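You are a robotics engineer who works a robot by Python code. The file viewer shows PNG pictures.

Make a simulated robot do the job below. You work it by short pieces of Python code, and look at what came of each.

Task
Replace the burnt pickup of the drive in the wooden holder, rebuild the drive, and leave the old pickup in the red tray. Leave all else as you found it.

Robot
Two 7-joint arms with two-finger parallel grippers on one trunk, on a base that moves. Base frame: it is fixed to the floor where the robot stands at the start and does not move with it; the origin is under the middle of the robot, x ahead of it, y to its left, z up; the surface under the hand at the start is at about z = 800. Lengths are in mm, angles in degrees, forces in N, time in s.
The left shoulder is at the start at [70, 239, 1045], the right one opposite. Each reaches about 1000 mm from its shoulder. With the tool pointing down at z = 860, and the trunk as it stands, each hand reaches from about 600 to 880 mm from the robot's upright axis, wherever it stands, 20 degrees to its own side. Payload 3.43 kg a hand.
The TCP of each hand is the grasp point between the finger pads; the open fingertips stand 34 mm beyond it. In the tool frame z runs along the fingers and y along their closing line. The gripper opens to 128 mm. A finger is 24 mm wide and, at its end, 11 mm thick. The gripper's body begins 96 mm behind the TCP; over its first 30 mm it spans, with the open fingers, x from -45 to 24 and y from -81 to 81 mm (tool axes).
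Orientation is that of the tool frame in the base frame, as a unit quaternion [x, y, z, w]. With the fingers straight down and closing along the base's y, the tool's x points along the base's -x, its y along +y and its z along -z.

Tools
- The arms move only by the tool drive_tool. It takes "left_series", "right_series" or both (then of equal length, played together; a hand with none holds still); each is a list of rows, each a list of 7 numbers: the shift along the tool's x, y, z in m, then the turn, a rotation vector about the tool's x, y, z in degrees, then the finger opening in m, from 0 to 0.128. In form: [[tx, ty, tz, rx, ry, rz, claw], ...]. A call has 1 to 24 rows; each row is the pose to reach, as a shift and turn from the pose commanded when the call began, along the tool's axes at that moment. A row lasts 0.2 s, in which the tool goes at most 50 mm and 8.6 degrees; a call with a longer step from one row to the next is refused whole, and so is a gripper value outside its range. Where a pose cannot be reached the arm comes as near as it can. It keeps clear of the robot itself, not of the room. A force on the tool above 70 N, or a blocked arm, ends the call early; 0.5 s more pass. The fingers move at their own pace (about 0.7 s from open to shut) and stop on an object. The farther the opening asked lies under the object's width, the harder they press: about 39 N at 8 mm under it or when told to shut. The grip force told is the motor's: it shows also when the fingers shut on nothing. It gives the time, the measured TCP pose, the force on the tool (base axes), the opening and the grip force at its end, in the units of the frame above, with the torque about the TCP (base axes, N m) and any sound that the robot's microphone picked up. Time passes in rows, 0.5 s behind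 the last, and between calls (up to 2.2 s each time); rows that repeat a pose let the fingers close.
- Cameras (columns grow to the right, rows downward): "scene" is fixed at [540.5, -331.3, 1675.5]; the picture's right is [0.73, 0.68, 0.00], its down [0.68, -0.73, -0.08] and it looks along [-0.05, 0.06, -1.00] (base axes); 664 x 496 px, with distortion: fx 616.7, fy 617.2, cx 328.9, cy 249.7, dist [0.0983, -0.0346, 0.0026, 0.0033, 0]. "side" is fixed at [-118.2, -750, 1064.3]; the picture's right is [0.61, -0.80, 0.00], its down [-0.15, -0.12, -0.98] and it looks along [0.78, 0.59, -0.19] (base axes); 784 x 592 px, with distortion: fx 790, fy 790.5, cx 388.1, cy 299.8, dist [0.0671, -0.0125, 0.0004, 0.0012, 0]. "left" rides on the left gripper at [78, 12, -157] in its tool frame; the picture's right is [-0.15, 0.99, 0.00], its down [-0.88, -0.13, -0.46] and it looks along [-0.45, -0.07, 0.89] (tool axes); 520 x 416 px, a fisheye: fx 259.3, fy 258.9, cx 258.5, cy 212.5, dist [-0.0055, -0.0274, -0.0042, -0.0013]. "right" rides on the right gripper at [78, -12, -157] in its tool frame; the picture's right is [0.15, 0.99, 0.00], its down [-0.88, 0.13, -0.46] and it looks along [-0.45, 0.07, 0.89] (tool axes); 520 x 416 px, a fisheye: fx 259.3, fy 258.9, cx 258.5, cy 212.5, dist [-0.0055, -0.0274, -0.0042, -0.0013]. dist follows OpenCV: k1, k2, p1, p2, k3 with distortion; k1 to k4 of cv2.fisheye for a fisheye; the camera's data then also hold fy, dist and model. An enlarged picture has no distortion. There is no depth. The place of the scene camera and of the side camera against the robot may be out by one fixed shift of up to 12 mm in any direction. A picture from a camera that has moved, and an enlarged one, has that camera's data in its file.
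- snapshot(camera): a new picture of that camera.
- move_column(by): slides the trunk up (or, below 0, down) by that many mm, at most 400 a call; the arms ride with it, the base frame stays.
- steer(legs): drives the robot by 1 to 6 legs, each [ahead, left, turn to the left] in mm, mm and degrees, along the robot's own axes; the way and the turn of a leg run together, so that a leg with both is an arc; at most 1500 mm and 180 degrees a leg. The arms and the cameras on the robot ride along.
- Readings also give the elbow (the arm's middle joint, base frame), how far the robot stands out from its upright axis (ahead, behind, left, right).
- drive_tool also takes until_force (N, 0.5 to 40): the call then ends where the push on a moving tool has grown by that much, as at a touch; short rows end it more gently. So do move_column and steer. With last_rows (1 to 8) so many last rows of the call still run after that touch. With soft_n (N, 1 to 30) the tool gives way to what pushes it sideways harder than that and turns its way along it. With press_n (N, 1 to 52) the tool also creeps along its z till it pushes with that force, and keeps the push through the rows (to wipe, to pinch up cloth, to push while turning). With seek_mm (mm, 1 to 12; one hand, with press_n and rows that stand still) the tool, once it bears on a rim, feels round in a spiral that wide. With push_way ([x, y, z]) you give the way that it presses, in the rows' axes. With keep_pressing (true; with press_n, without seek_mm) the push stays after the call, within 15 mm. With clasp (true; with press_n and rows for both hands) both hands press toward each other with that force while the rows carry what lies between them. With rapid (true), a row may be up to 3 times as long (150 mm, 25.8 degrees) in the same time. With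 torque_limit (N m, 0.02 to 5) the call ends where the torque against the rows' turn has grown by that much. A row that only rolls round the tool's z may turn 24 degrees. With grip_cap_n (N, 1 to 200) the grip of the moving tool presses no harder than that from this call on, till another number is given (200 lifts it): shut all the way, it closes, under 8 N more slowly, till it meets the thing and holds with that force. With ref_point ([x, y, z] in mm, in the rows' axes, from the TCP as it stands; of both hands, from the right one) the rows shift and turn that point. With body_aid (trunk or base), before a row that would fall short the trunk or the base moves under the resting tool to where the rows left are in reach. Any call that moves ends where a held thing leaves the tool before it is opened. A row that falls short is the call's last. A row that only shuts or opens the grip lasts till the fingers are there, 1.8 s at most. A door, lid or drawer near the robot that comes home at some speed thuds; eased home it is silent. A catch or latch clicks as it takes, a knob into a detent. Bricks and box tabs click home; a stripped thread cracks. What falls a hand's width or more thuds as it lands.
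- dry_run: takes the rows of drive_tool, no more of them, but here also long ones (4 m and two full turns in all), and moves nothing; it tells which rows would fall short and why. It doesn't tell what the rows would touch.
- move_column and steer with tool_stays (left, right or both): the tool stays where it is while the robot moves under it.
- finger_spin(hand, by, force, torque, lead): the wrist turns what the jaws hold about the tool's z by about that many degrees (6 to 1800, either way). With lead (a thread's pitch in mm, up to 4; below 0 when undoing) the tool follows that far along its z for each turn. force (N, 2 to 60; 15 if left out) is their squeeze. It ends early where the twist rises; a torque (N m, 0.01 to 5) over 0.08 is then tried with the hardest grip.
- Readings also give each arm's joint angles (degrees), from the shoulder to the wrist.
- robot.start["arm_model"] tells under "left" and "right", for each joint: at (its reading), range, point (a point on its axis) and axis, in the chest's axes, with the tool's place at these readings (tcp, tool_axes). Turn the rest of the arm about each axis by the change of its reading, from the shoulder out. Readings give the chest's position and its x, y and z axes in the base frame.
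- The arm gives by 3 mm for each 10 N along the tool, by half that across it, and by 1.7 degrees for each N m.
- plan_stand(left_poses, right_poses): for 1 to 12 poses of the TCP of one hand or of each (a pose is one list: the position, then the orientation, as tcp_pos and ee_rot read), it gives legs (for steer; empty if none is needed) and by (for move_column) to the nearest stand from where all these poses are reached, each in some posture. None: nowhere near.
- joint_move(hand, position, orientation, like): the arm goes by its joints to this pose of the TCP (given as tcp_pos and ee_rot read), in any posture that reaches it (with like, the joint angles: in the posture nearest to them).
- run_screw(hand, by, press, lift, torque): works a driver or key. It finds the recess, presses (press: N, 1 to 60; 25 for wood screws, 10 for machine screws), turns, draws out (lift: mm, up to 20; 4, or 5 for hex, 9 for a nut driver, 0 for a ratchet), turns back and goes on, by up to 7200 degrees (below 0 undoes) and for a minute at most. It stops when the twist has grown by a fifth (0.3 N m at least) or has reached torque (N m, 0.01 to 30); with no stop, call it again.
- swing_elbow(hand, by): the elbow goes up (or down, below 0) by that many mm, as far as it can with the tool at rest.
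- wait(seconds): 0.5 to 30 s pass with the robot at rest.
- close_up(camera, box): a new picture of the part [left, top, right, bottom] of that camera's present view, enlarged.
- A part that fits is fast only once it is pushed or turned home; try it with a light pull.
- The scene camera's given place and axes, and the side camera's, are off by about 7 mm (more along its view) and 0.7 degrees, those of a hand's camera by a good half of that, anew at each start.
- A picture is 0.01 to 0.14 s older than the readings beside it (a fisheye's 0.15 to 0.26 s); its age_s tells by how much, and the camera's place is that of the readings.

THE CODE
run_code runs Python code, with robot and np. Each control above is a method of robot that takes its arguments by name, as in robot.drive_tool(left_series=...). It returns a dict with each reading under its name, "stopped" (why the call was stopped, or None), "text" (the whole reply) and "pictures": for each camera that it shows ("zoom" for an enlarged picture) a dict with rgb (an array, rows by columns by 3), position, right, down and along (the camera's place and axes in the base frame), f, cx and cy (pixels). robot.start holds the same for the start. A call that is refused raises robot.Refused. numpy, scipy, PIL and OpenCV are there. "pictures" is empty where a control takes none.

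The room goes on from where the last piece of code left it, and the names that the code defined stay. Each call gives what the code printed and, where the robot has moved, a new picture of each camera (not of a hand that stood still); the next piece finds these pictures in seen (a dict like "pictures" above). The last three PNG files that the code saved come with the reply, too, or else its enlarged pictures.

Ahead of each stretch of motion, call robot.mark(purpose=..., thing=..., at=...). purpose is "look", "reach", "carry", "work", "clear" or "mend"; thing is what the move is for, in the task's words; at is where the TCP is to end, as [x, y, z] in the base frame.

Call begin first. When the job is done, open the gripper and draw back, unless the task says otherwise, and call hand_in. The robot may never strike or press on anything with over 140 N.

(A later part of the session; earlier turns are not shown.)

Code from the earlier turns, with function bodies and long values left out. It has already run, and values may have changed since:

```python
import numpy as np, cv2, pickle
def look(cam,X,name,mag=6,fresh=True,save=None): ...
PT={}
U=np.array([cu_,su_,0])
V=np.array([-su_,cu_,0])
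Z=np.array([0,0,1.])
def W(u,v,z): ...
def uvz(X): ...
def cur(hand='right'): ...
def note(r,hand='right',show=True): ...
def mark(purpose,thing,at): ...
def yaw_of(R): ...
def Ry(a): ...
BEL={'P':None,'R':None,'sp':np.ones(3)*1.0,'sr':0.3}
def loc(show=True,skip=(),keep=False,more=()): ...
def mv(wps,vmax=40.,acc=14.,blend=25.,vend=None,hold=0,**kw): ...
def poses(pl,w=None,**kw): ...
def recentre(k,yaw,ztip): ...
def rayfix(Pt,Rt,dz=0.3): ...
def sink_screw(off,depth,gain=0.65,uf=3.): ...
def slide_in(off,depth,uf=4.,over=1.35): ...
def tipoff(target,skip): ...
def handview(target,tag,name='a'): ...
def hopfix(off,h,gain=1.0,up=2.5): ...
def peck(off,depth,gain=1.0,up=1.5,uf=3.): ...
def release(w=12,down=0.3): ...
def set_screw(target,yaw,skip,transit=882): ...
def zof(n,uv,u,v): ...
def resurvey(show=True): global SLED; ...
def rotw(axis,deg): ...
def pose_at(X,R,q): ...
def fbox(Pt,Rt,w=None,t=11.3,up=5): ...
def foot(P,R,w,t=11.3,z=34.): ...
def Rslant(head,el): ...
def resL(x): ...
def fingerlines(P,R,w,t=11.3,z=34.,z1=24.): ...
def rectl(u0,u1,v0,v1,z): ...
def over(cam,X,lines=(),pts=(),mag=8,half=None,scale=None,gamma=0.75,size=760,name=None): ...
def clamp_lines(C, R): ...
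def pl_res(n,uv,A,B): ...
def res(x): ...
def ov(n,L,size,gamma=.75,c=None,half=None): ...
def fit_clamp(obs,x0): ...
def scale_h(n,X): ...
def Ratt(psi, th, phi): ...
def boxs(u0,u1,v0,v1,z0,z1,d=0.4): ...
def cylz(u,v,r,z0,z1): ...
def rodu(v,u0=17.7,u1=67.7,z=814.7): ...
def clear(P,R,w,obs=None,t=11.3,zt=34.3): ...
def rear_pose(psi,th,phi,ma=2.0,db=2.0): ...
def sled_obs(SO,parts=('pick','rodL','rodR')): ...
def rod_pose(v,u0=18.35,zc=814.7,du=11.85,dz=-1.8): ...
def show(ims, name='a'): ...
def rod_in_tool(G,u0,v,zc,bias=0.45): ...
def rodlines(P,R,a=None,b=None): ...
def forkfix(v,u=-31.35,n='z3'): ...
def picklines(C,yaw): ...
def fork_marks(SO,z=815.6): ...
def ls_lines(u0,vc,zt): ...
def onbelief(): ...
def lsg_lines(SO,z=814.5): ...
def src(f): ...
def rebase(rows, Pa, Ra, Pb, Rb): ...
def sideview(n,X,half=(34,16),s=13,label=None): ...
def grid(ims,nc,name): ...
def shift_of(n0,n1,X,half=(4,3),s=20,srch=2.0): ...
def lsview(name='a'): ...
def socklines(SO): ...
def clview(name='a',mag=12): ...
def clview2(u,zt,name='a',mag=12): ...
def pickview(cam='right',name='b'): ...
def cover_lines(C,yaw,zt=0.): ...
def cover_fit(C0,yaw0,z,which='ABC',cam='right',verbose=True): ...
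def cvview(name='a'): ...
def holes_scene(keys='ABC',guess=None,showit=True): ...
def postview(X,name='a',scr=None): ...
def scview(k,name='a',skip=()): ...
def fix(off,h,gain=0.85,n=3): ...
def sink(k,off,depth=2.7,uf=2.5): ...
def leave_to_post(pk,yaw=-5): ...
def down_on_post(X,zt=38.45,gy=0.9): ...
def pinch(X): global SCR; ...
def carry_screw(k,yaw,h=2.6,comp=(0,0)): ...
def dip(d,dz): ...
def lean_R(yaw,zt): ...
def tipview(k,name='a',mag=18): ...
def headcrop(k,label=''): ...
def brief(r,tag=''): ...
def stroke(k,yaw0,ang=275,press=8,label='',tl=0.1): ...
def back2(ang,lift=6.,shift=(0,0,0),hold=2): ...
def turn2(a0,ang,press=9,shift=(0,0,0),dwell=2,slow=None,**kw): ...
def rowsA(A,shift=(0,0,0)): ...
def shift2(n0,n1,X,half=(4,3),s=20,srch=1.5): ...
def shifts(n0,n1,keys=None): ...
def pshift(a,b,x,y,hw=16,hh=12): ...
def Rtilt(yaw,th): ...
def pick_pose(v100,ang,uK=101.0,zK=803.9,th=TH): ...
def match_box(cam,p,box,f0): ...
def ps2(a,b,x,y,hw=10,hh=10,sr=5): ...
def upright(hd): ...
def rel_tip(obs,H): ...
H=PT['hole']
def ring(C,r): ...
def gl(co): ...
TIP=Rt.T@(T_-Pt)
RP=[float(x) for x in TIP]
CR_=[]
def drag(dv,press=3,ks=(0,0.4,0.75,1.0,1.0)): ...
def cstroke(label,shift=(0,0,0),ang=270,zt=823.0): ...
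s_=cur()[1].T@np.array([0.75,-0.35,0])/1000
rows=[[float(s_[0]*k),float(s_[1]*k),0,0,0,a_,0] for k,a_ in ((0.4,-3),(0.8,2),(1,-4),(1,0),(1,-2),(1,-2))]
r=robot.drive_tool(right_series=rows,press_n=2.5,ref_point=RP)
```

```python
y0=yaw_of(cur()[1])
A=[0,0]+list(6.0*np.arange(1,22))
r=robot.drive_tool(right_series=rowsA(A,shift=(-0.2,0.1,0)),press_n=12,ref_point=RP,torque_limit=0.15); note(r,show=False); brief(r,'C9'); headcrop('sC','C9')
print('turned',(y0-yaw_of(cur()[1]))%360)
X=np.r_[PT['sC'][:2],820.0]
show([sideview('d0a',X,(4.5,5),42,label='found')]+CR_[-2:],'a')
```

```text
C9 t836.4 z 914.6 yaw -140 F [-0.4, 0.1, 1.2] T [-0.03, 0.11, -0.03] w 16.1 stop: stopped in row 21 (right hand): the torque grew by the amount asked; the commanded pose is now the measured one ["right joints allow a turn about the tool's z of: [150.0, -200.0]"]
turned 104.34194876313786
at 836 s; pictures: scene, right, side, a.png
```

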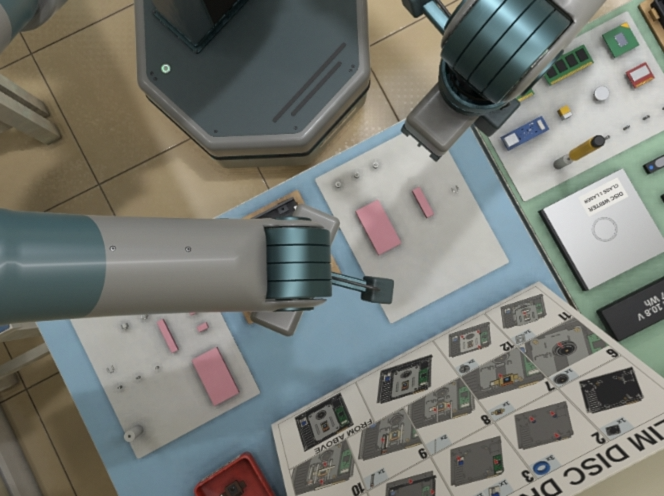

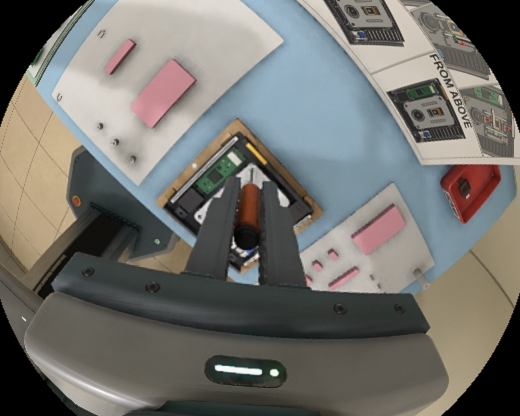

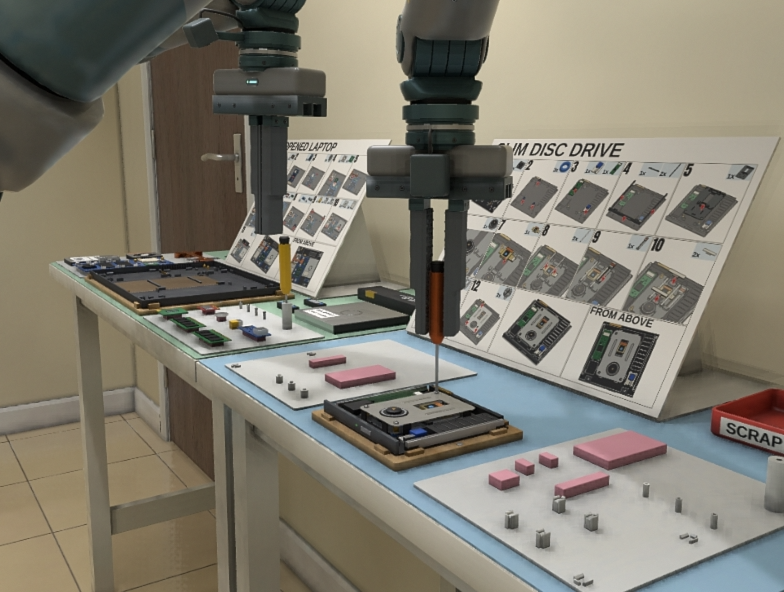

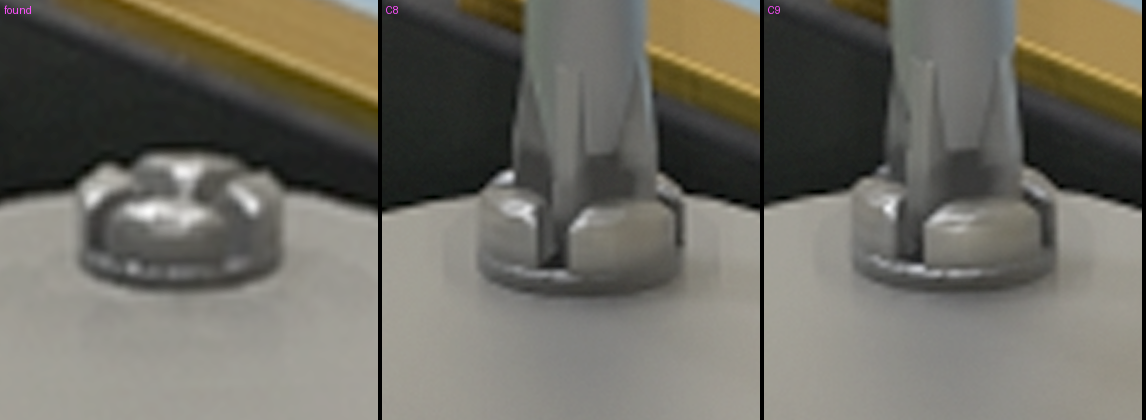

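```python
mark('clear','screw C of the cover',cur()[0]+[0,0,11])
rows=[[0,0,-z/1000,0,0,-1.0,0] for z in (1.0,2.5,4.5,7,9.5,11,11)]
r=robot.drive_tool(right_series=rows,ref_point=RP,until_force=4); note(r,show=False); brief(r)
d=recentre('sC',-139,830)
look('side',W(26,0,822),'sv1',7); look('right',PT['sA'],'sv2',10)
show([ov('sv1',[ring(PT['sA']-Z,2.5)],1100),ov('sv2',[ring(PT['sA']-Z,2.5)],600)],'a')
```

```text
t838.0 z 923.6 yaw -140 F [-0.4, 0.0, 0.0] T [0.0, 0.02, 0.05] w 16.1 stop: None ["right joints allow a turn about the tool's z of: [150.0, -200.0]"]
   tip off [2.03 1.57] z 829.9 yaw -140.0
at 838 s; pictures: scene, right, side, a.png
```

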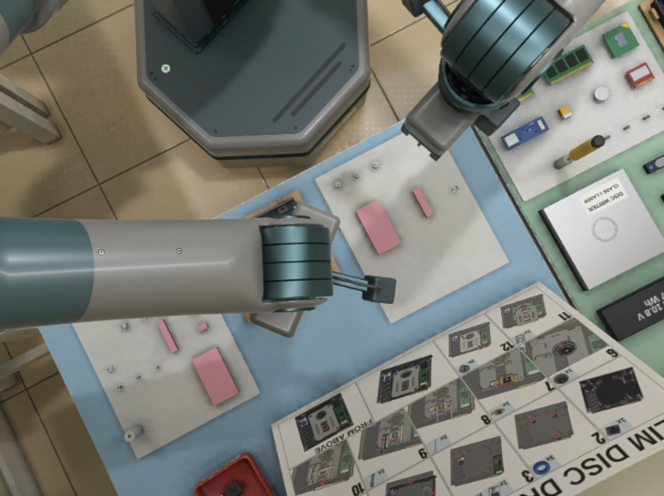

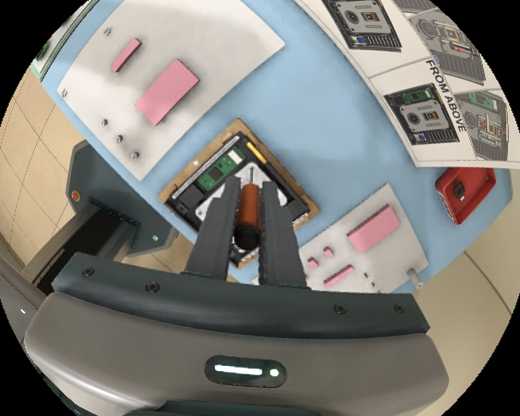

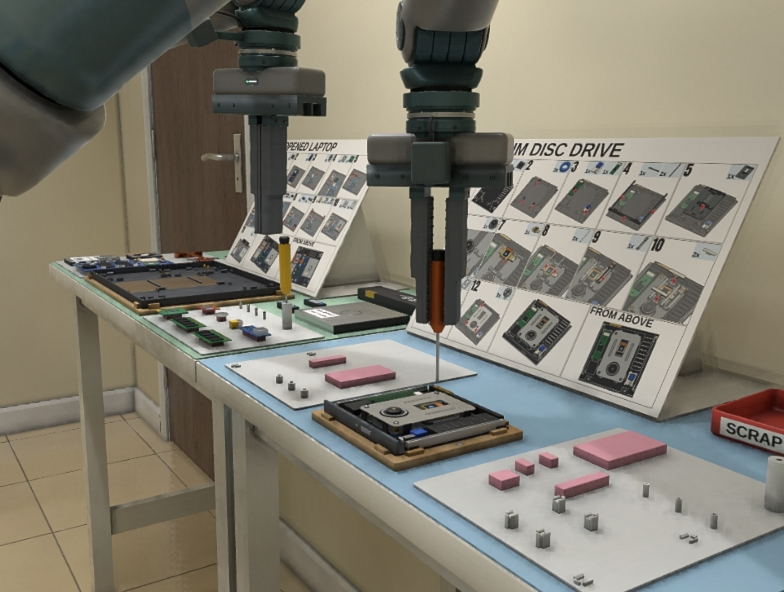

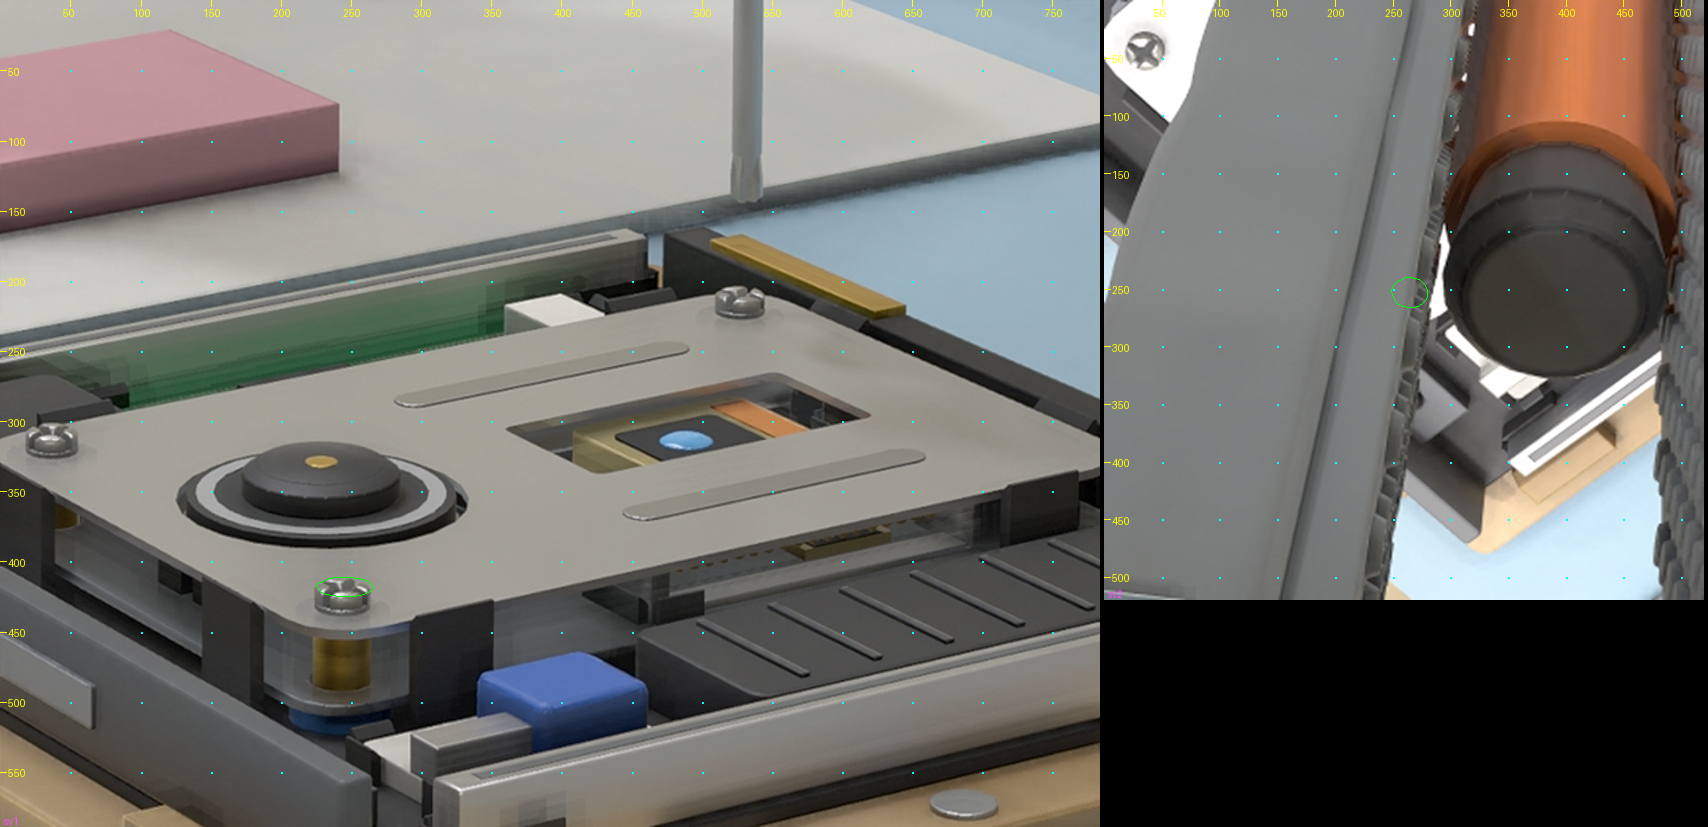

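```python
Ra=Ry(-144); Pe=np.r_[PT['sA'][:2],823.0]-Ra@TIP
mark('reach','screw A of the cover',Pe)
r=mv([(Pe+[0,0,7]+U*5+V*3,Ra,0),(Pe,Ra,0)],vmax=25,acc=8,blend=5,hold=3)
loc(); tipview('sA',mag=22)
```

```text
t840.0 P [ 413.2 -356.5  916.1] uvz [-14.37 -25.92 916.1 ] rot(u,v,z) [  -0.04   -0.62 -143.66] w 16.1 gf 39.3 F [1.1, 0.2, -0.5] T [-0.01, 0.01, -0.01] | stop: None ["right joints allow a turn about the tool's z of: [150.0, -210.0]"]
  located [-14.6  -25.51 916.85] lean(u,v) [ 0.01 -0.14] yaw -143.54 delta [ 1.35 -0.3  -0.26  0.18 -0.06  0.04] pinR:0.13 w1:0.03 w2:0.07 w3:0.07 pinL:0.06 spin:0.55 p1:0.01 p2:0.02 p3:0.02 con:0.08 f2:0.22 f3:0.19 f1:0.13
  vs belief [-1.49 -1.13 -0.45] [-0.14 -0.01  0.46]
tip off [-1.47 -1.36  1.15] tip z 822.5489841957447
at 840 s; pictures: scene, right, side, a.png
```

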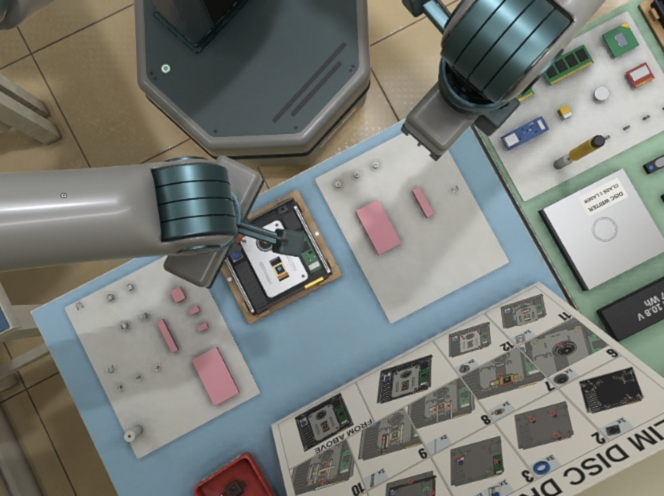

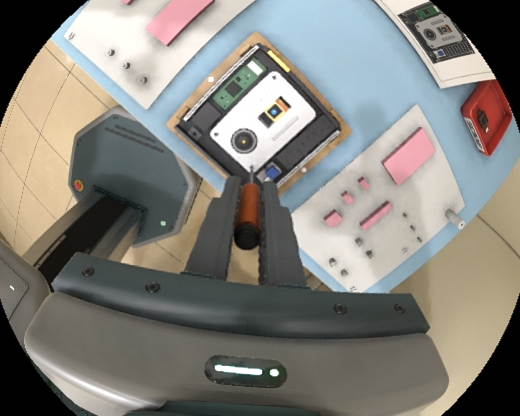

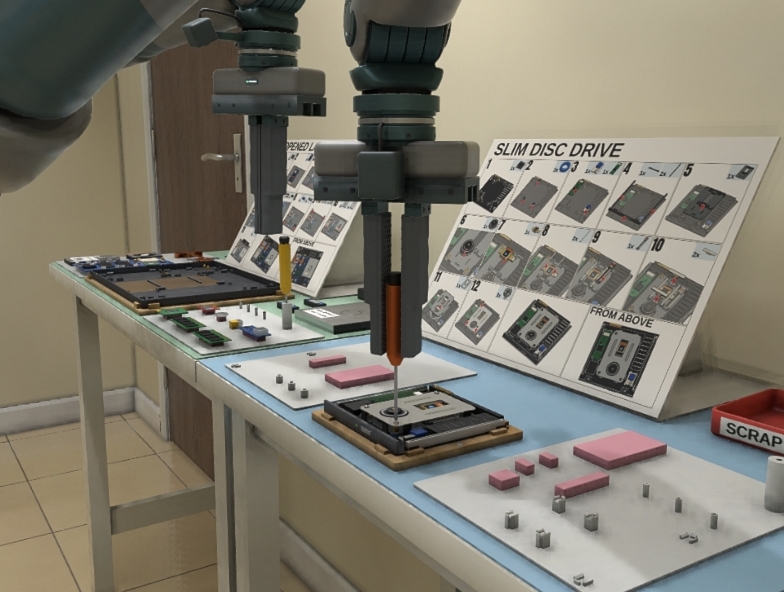

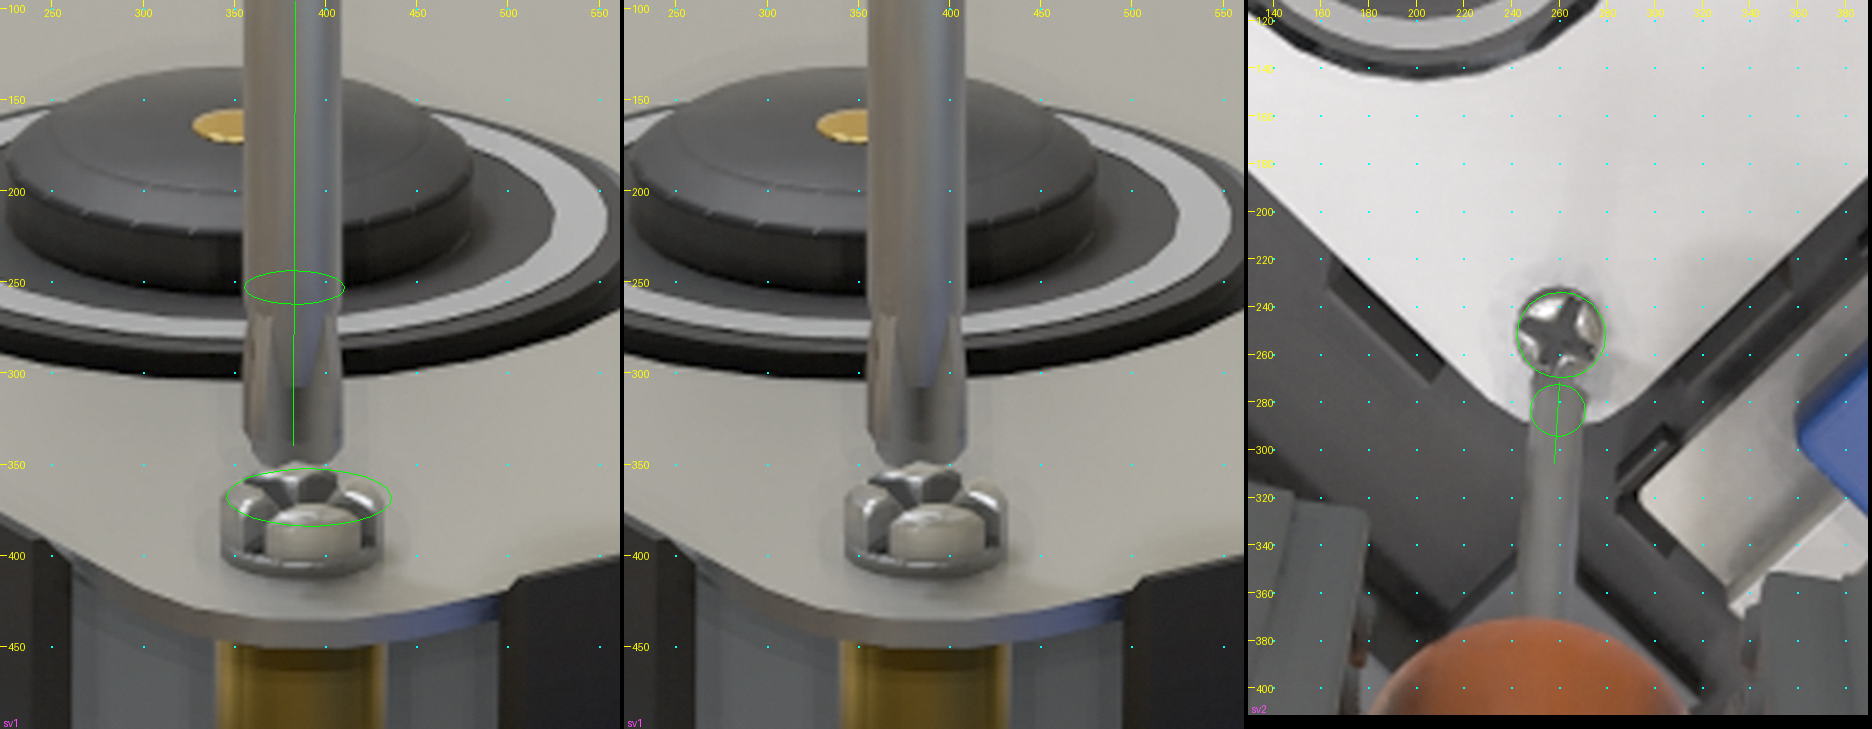

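```python
mark('work','screw A of the cover',BEL['P']-[0,0,3])
s_=cur()[1].T@(U*1.25+V*1.15)/1000
r=robot.drive_tool(right_series=[[float(s_[0]*k),float(s_[1]*k),0.0005*k,0,0,0,0] for k in (0.6,1,1)],ref_point=RP); note(r,show=False)
d=recentre('sA',-144,822)
def sinkin(dv,press=2.5):
    s_=cur()[1].T@np.array(dv,float)/1000
    rows=[[float(s_[0]*k),float(s_[1]*k),0,0,0,a_,0] for k,a_ in ((0.5,0),(1,-3),(1,2),(1,-3),(1,0),(1,-1))]
    r=robot.drive_tool(right_series=rows,press_n=press,ref_point=RP); note(r,show=False); brief(r); return r
d=d+BEL['R'][:,0]*(-0.4)*np.array([1,1,0]); print(d)
r=sinkin(d*0.7)
d=recentre('sA',-143,819.8); tipview('sA','a',mag=22)
```

```text
tip off [-0.14 -0.64] z 821.8 yaw -143.5
[-0.03  0.45  0.  ]
 t842.3 z 915.3 yaw -143 F [1.1, 0.6, 2.7] T [0.01, 0.05, 0.0] w 16.1 stop: None ["right joints allow a turn about the tool's z of: [150.0, -210.0]"]
   tip off [0.52 0.52] z 820.5 yaw -143.1
tip off [ 0.52  0.52 -0.87] tip z 820.5263554876522
at 842 s; pictures: scene, right, side, a.png
```

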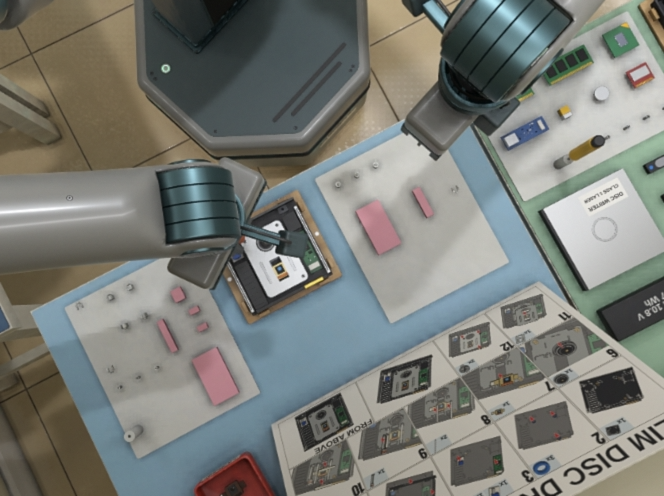

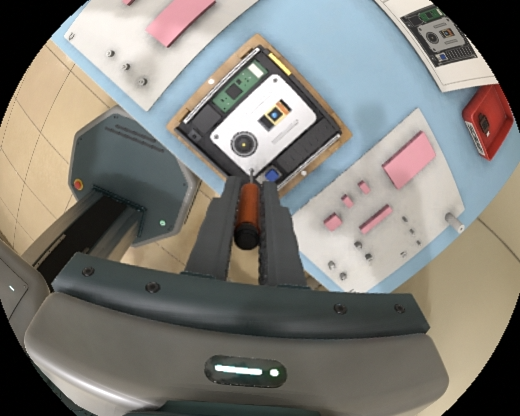

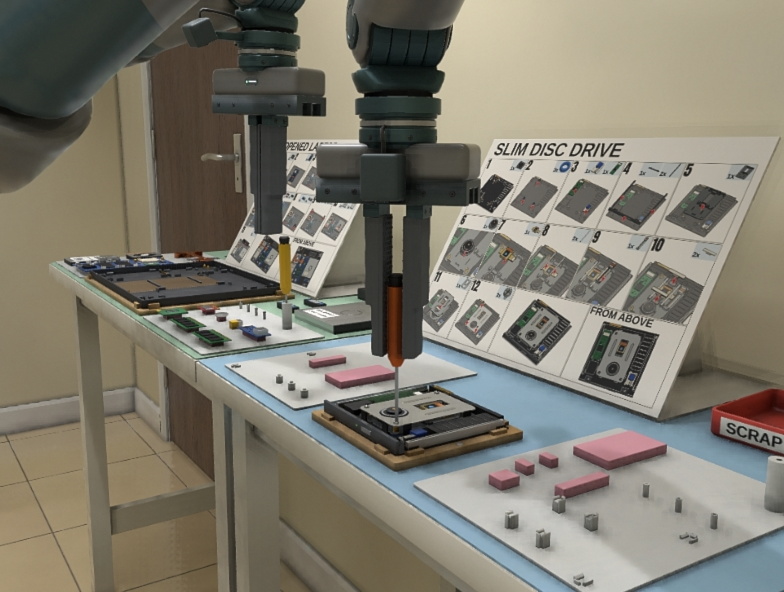

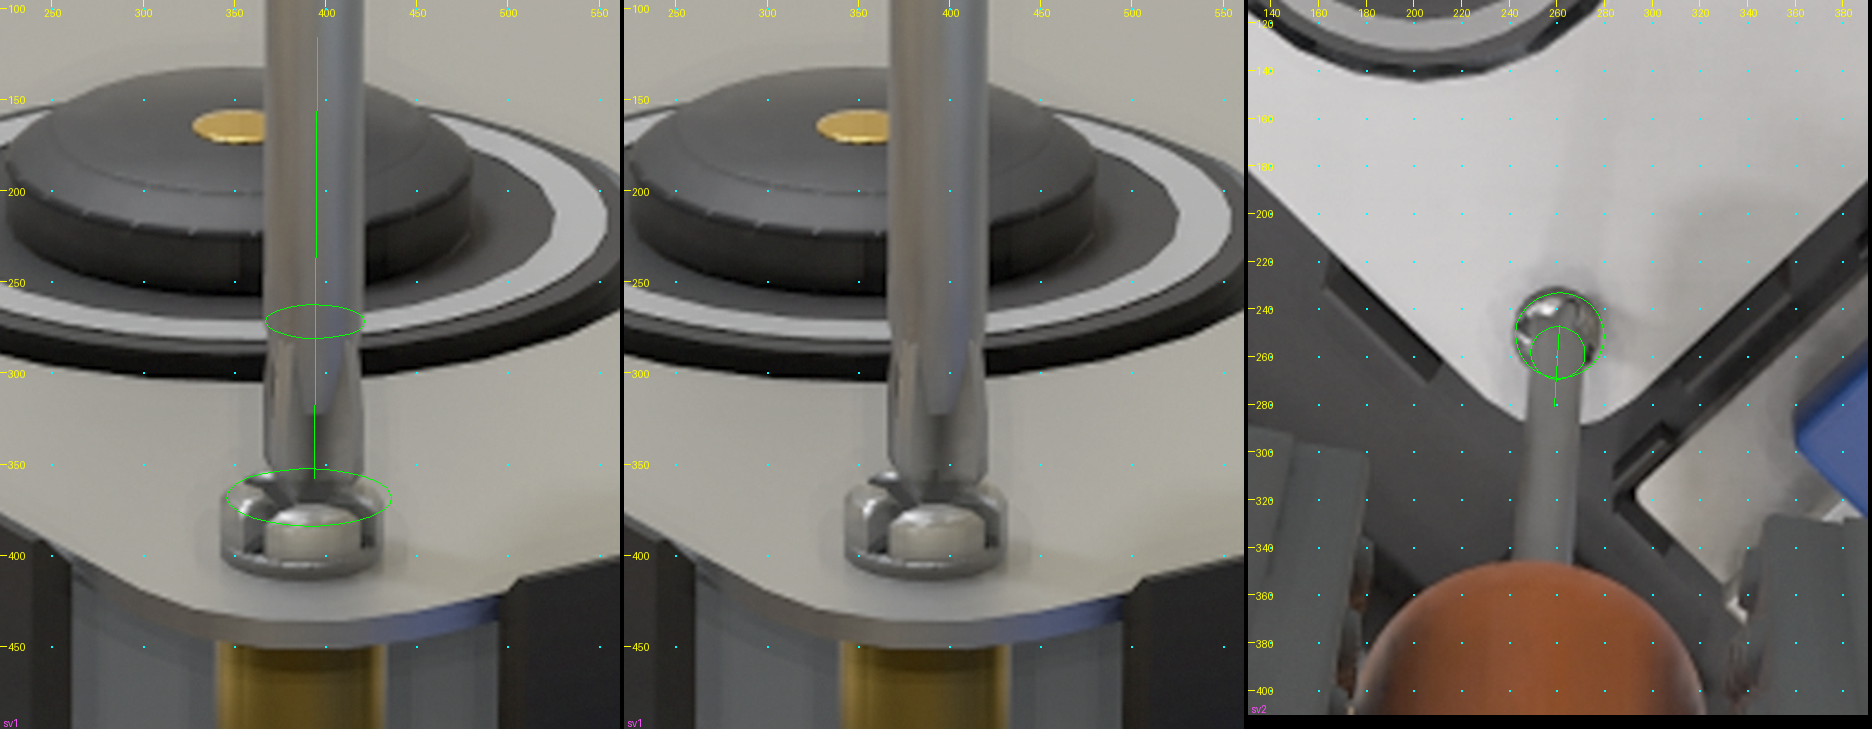

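```python
r=sinkin((-1.25,-0.1,0))
CR_=[]; headcrop('sA','A0')
d=recentre('sA',-142,819.6); zt_=(BEL['P']+BEL['R']@TIP)[2]
if r['right_tcp_pos'][2]<914.3 and zt_<819.9:
    y0=yaw_of(cur()[1])
    r=robot.drive_tool(right_series=rowsA([0,0]+list(5.0*np.arange(1,10))),press_n=12,ref_point=RP,torque_limit=0.16); note(r,show=False); brief(r,'A1'); headcrop('sA','A1')
    print('turned',(y0-yaw_of(cur()[1]))%360)
    show(CR_,'a')
else: tipview('sA','a',mag=22)
```

```text
t843.9 z 914.0 yaw -142 F [-0.2, 0.2, 2.9] T [-0.01, 0.01, 0.01] w 16.1 stop: None ["right joints allow a turn about the tool's z of: [150.0, -210.0]"]
   tip off [-0.62  0.18] z 819.2 yaw -142.1
A1 t847.1 z 914.0 yaw -172 F [0.8, -0.4, 0.7] T [-0.02, 0.03, -0.01] w 16.1 stop: stopped in row 9 (right hand): the torque grew by the amount asked; the commanded pose is now the measured one ["right joints allow a turn about the tool's z of: [120.0, -240.0]"]
turned 29.5377898940219
at 847 s; pictures: scene, right, side, a.png
```

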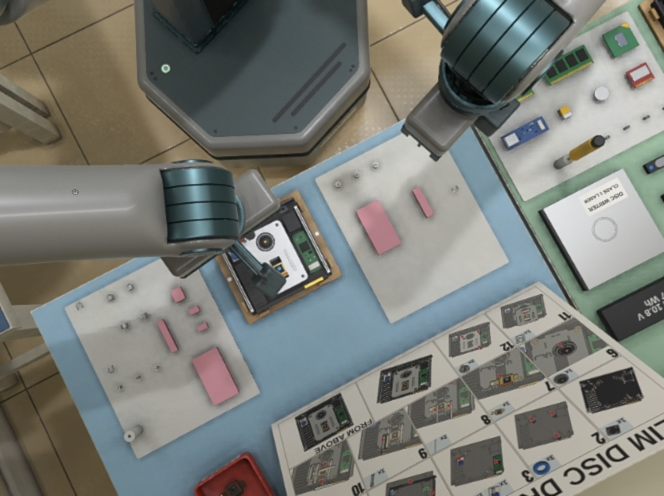

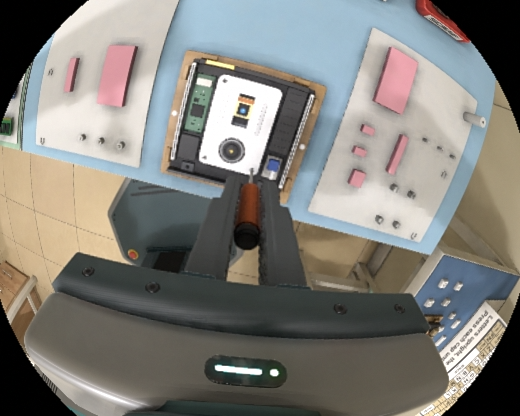

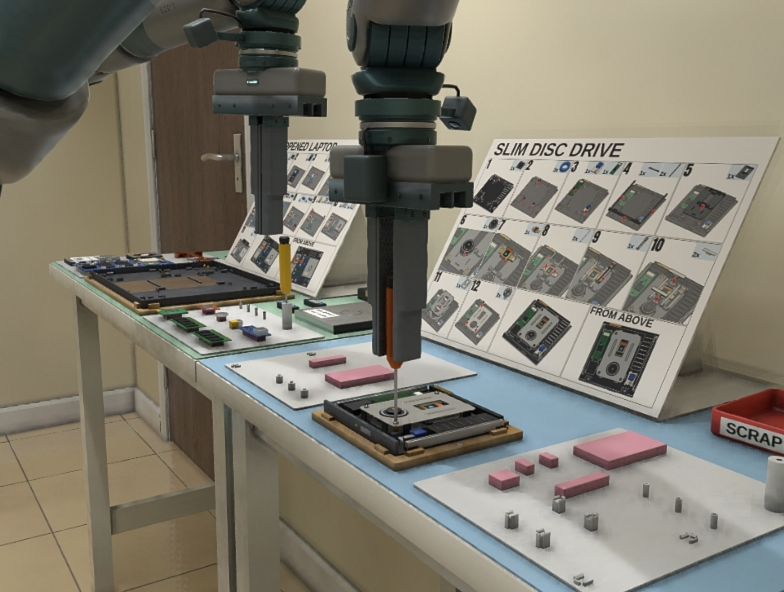

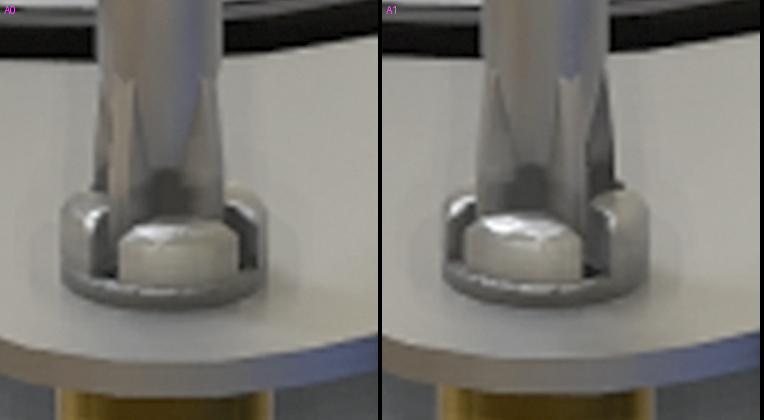

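```python
mark('clear','screw A of the cover',cur()[0]+[0,0,11])
rows=[[0,0,-z/1000,0,0,-1.0,0] for z in (1.0,2.5,4.5,7,9.5,11,11)]
r=robot.drive_tool(right_series=rows,ref_point=RP,until_force=4); note(r,show=False); brief(r)
d=recentre('sA',-171,830)
free=(not r['stopped']) and r['right_grip_width']>15 and abs(r['right_ft_force'][2])<1.5
look('side',PT['sA']+5*Z,'sv1',14); show([ov('sv1',[],600)],'a')
print(free,(BEL['P']+BEL['R']@TIP)[2])
```

```text
t849.0 z 924.7 yaw -171 F [-0.2, 0.3, 0.5] T [-0.02, -0.01, -0.04] w 16.1 stop: None ["right joints allow a turn about the tool's z of: [120.0, -240.0]"]
   tip off [-0.54 -0.58] z 829.3 yaw -170.7
True 829.3483772692543
at 849 s; pictures: scene, right, side, a.png
```

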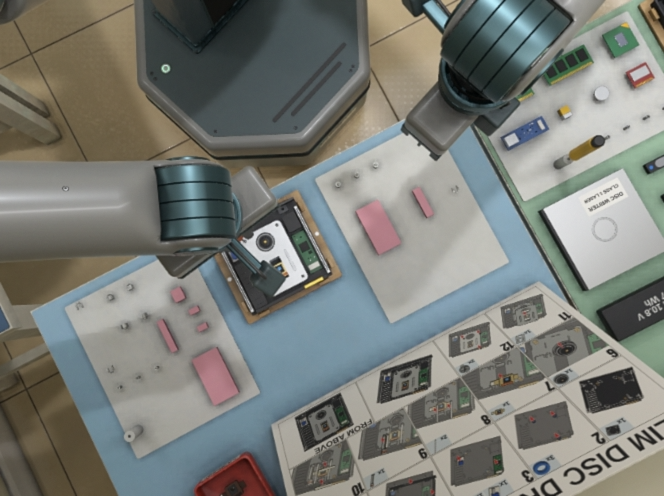

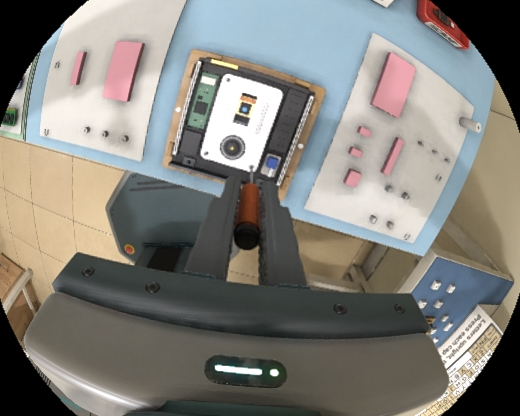

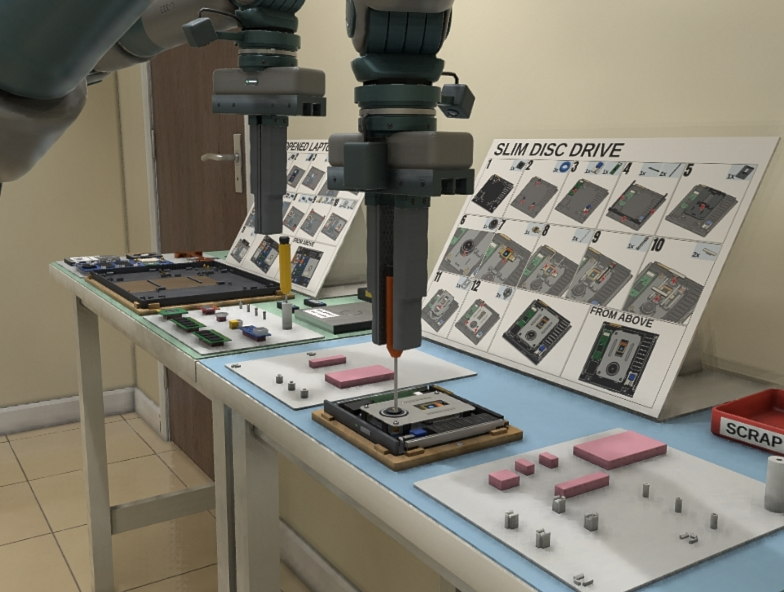

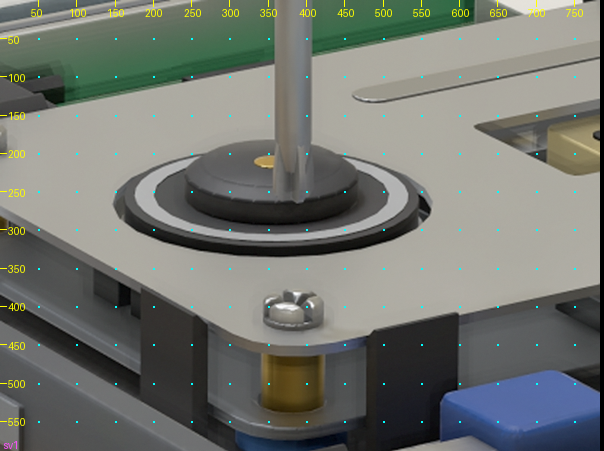

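```python
Rh=Ry(-75); Pe=np.r_[H[:2],843.5]-Rh@TIP; P0=BEL['P'].copy()
mark('carry','screwdriver',np.r_[H[:2],896])
wps=[(P0+(Pe-P0)*[0.15,0.15,0]+[0,0,24],Ry(-156),0),(Pe+(P0-Pe)*[0.1,0.1,0]+[0,0,14],Ry(-82),0),(Pe,Rh,0)]
r=mv(wps,vmax=32,acc=9,blend=25,hold=3)
loc()
tip=BEL['P']+BEL['R']@TIP; print('tip off',uvz(tip)-uvz(H))
look('side',H+[0,0,8],'sv1',10); look('right',H+[0,0,3],'sv2',14); look('scene',H+[0,0,8],'sv3',10)
L=[[tip,tip+12*Z],ring(H,2.0)]
show([ov('sv1',L,700),ov('sv2',L,600),ov('sv3',L,600)],'a')
```

```text
t854.0 P [ 480.4 -642.1  939.2] uvz [ 147.02 -270.94  939.2 ] rot(u,v,z) [ -0.24  -0.04 -75.14] w 16.1 gf 38.6 F [-0.3, 0.1, -0.5] T [-0.01, 0.0, -0.01] | stop: None ["right joints allow a turn about the tool's z of: [280.0, -90.0]"]
  located [ 146.31 -270.21  939.11] lean(u,v) [-0.11 -0.08] yaw -75.13 delta [ 1.79  0.74  0.24 -0.07  0.1   0.01] p1:0.02 p2:0.02 p3:0.02 f2:0.11 f3:0.13
  vs belief [-0.07  0.97  1.31] [-0.08  0.11 -0.13]
tip off [-0.25  0.84  6.15]
at 854 s; pictures: scene, right, side, a.png
```

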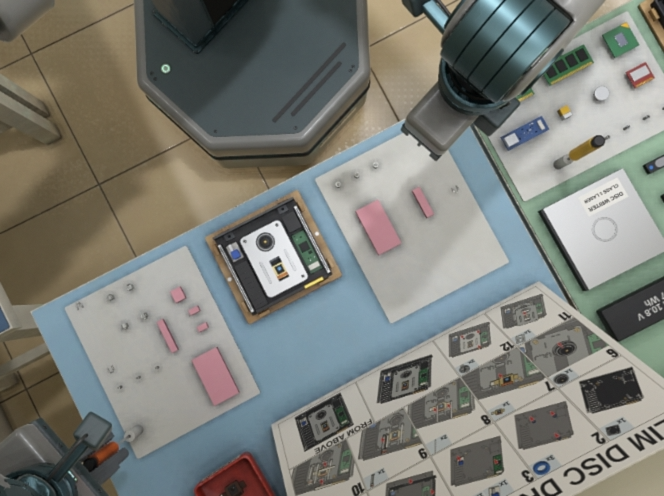

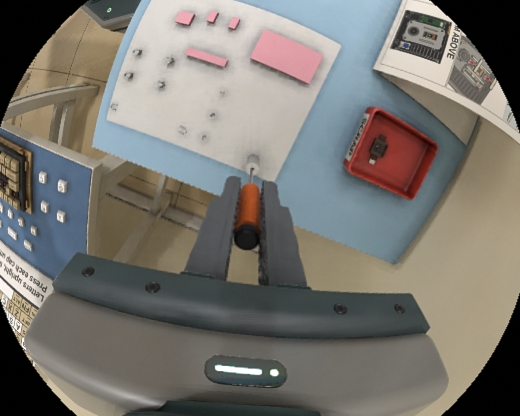

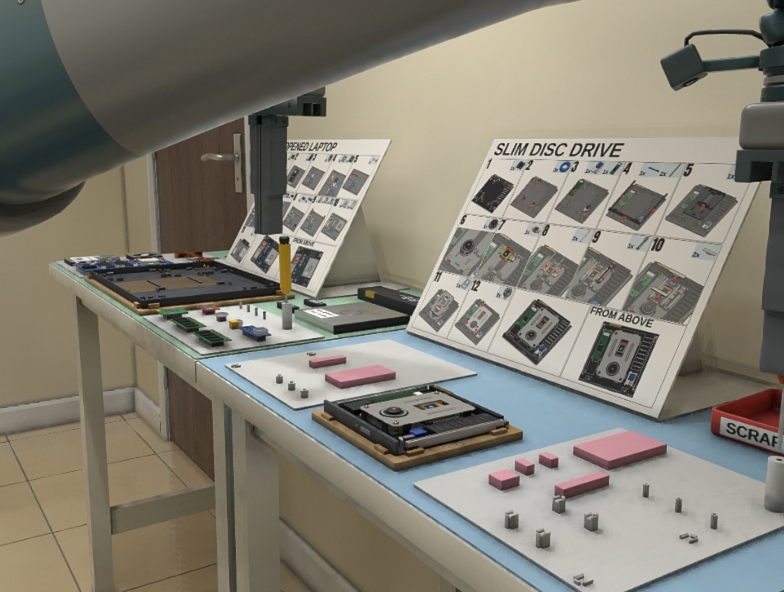

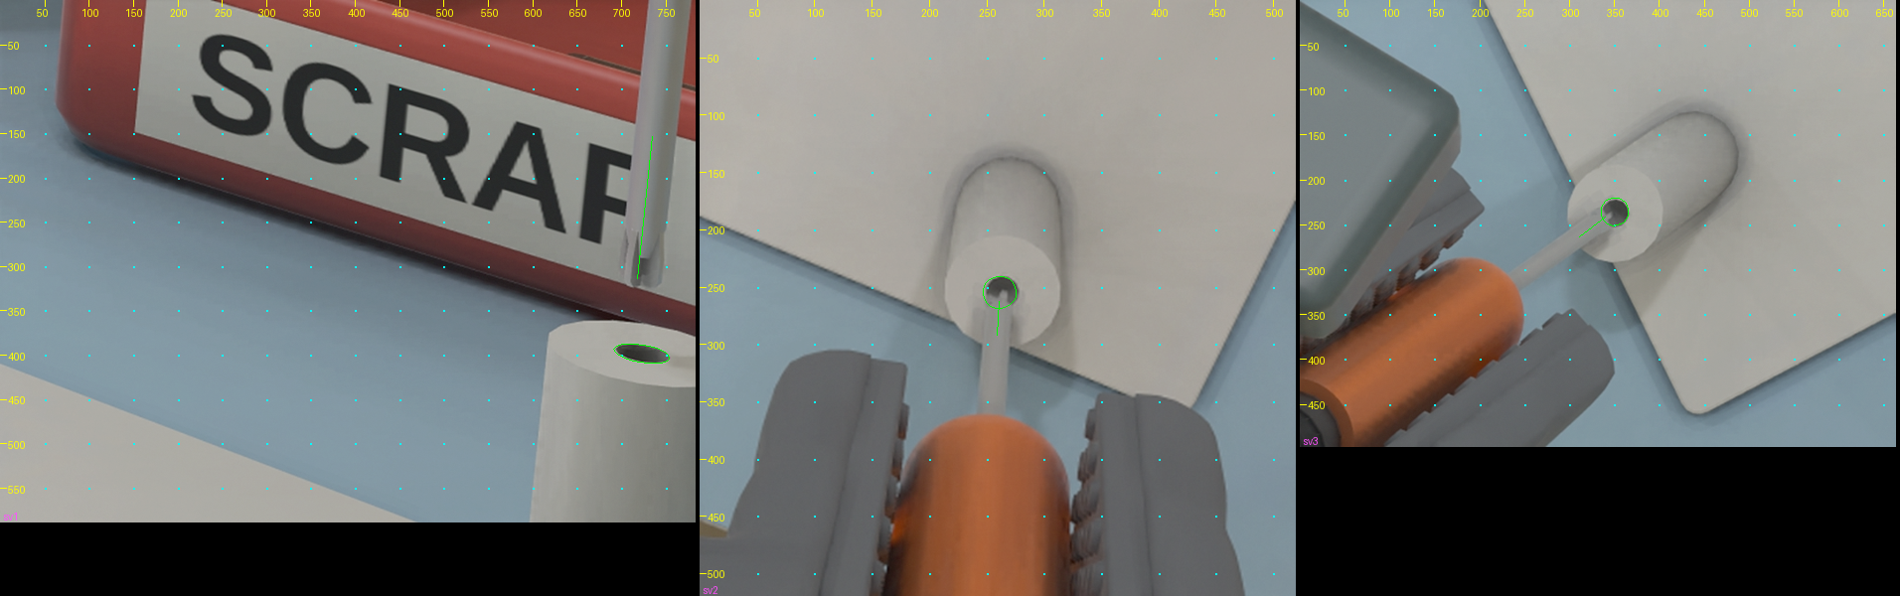

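```python
Xt=rel_tip([('sv1',(723.5,398),(723,319)),('sv2',(262.5,254),(259.5,263)),('sv3',(350.5,236.5),(338,237))],H)
print('tip off uvz',uvz(Xt)-uvz(H))
Pt,Rt=BEL['P'].copy(),BEL['R'].copy(); tip=Pt+Rt@TIP
off=((H-Xt)+(H-tip))/2*[1,1,0]; base=tip+off*0.9
pl=[(np.r_[base[:2],z]-Rt@TIP,Rt) for z in (843,840.5,838,835,831,826,821,816,811,807,804,802,800.5,799.5)]
mark('carry','screwdriver',pl[-3][0])
r=poses(pl,w=0,until_force=3)
loc(); print(uvz(BEL['P']+BEL['R']@TIP))
```

```text
resid [-0.3   0.08 -0.17 -0.12 -0.09  0.48]
tip off uvz [-0.69  0.5   5.88]
t857.6 P [ 478.6 -643.2  896.5] uvz [ 145.7 -272.6  896.5] rot(u,v,z) [ -0.2   -0.29 -75.14] w 16.1 gf 39.4 F [2.1, -0.2, 0.9] T [-0.07, -0.09, 0.0] | stop: stopped in row 14 (right hand): the force on the tool changed by as much as was asked; the commanded pose now lies on the row's line, as far along as the tool got ["right joints allow a turn about the tool's z of: [290.0, -90.0]", "stopped in row 14 (right hand): the force on the tool changed by as much as was asked; the commanded pose now lies on the row's line, as far along as the tool got"]
  located [ 146.42 -270.83  896.09] lean(u,v) [-0.02 -0.14] yaw -75.18 delta [ 1.06 -0.09 -0.29  0.12  0.01 -0.13] p1:0.04 p2:0.01 p3:0.02 f3:0.05
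  vs belief [-0.32 -0.01 -0.41] [-0.06 -0.09 -0.05]
[ 146.72 -271.5   801.79]
at 858 s; pictures: scene, right, side, 3561_zoom.png, 3562_zoom.png, 3563_zoom.png
```

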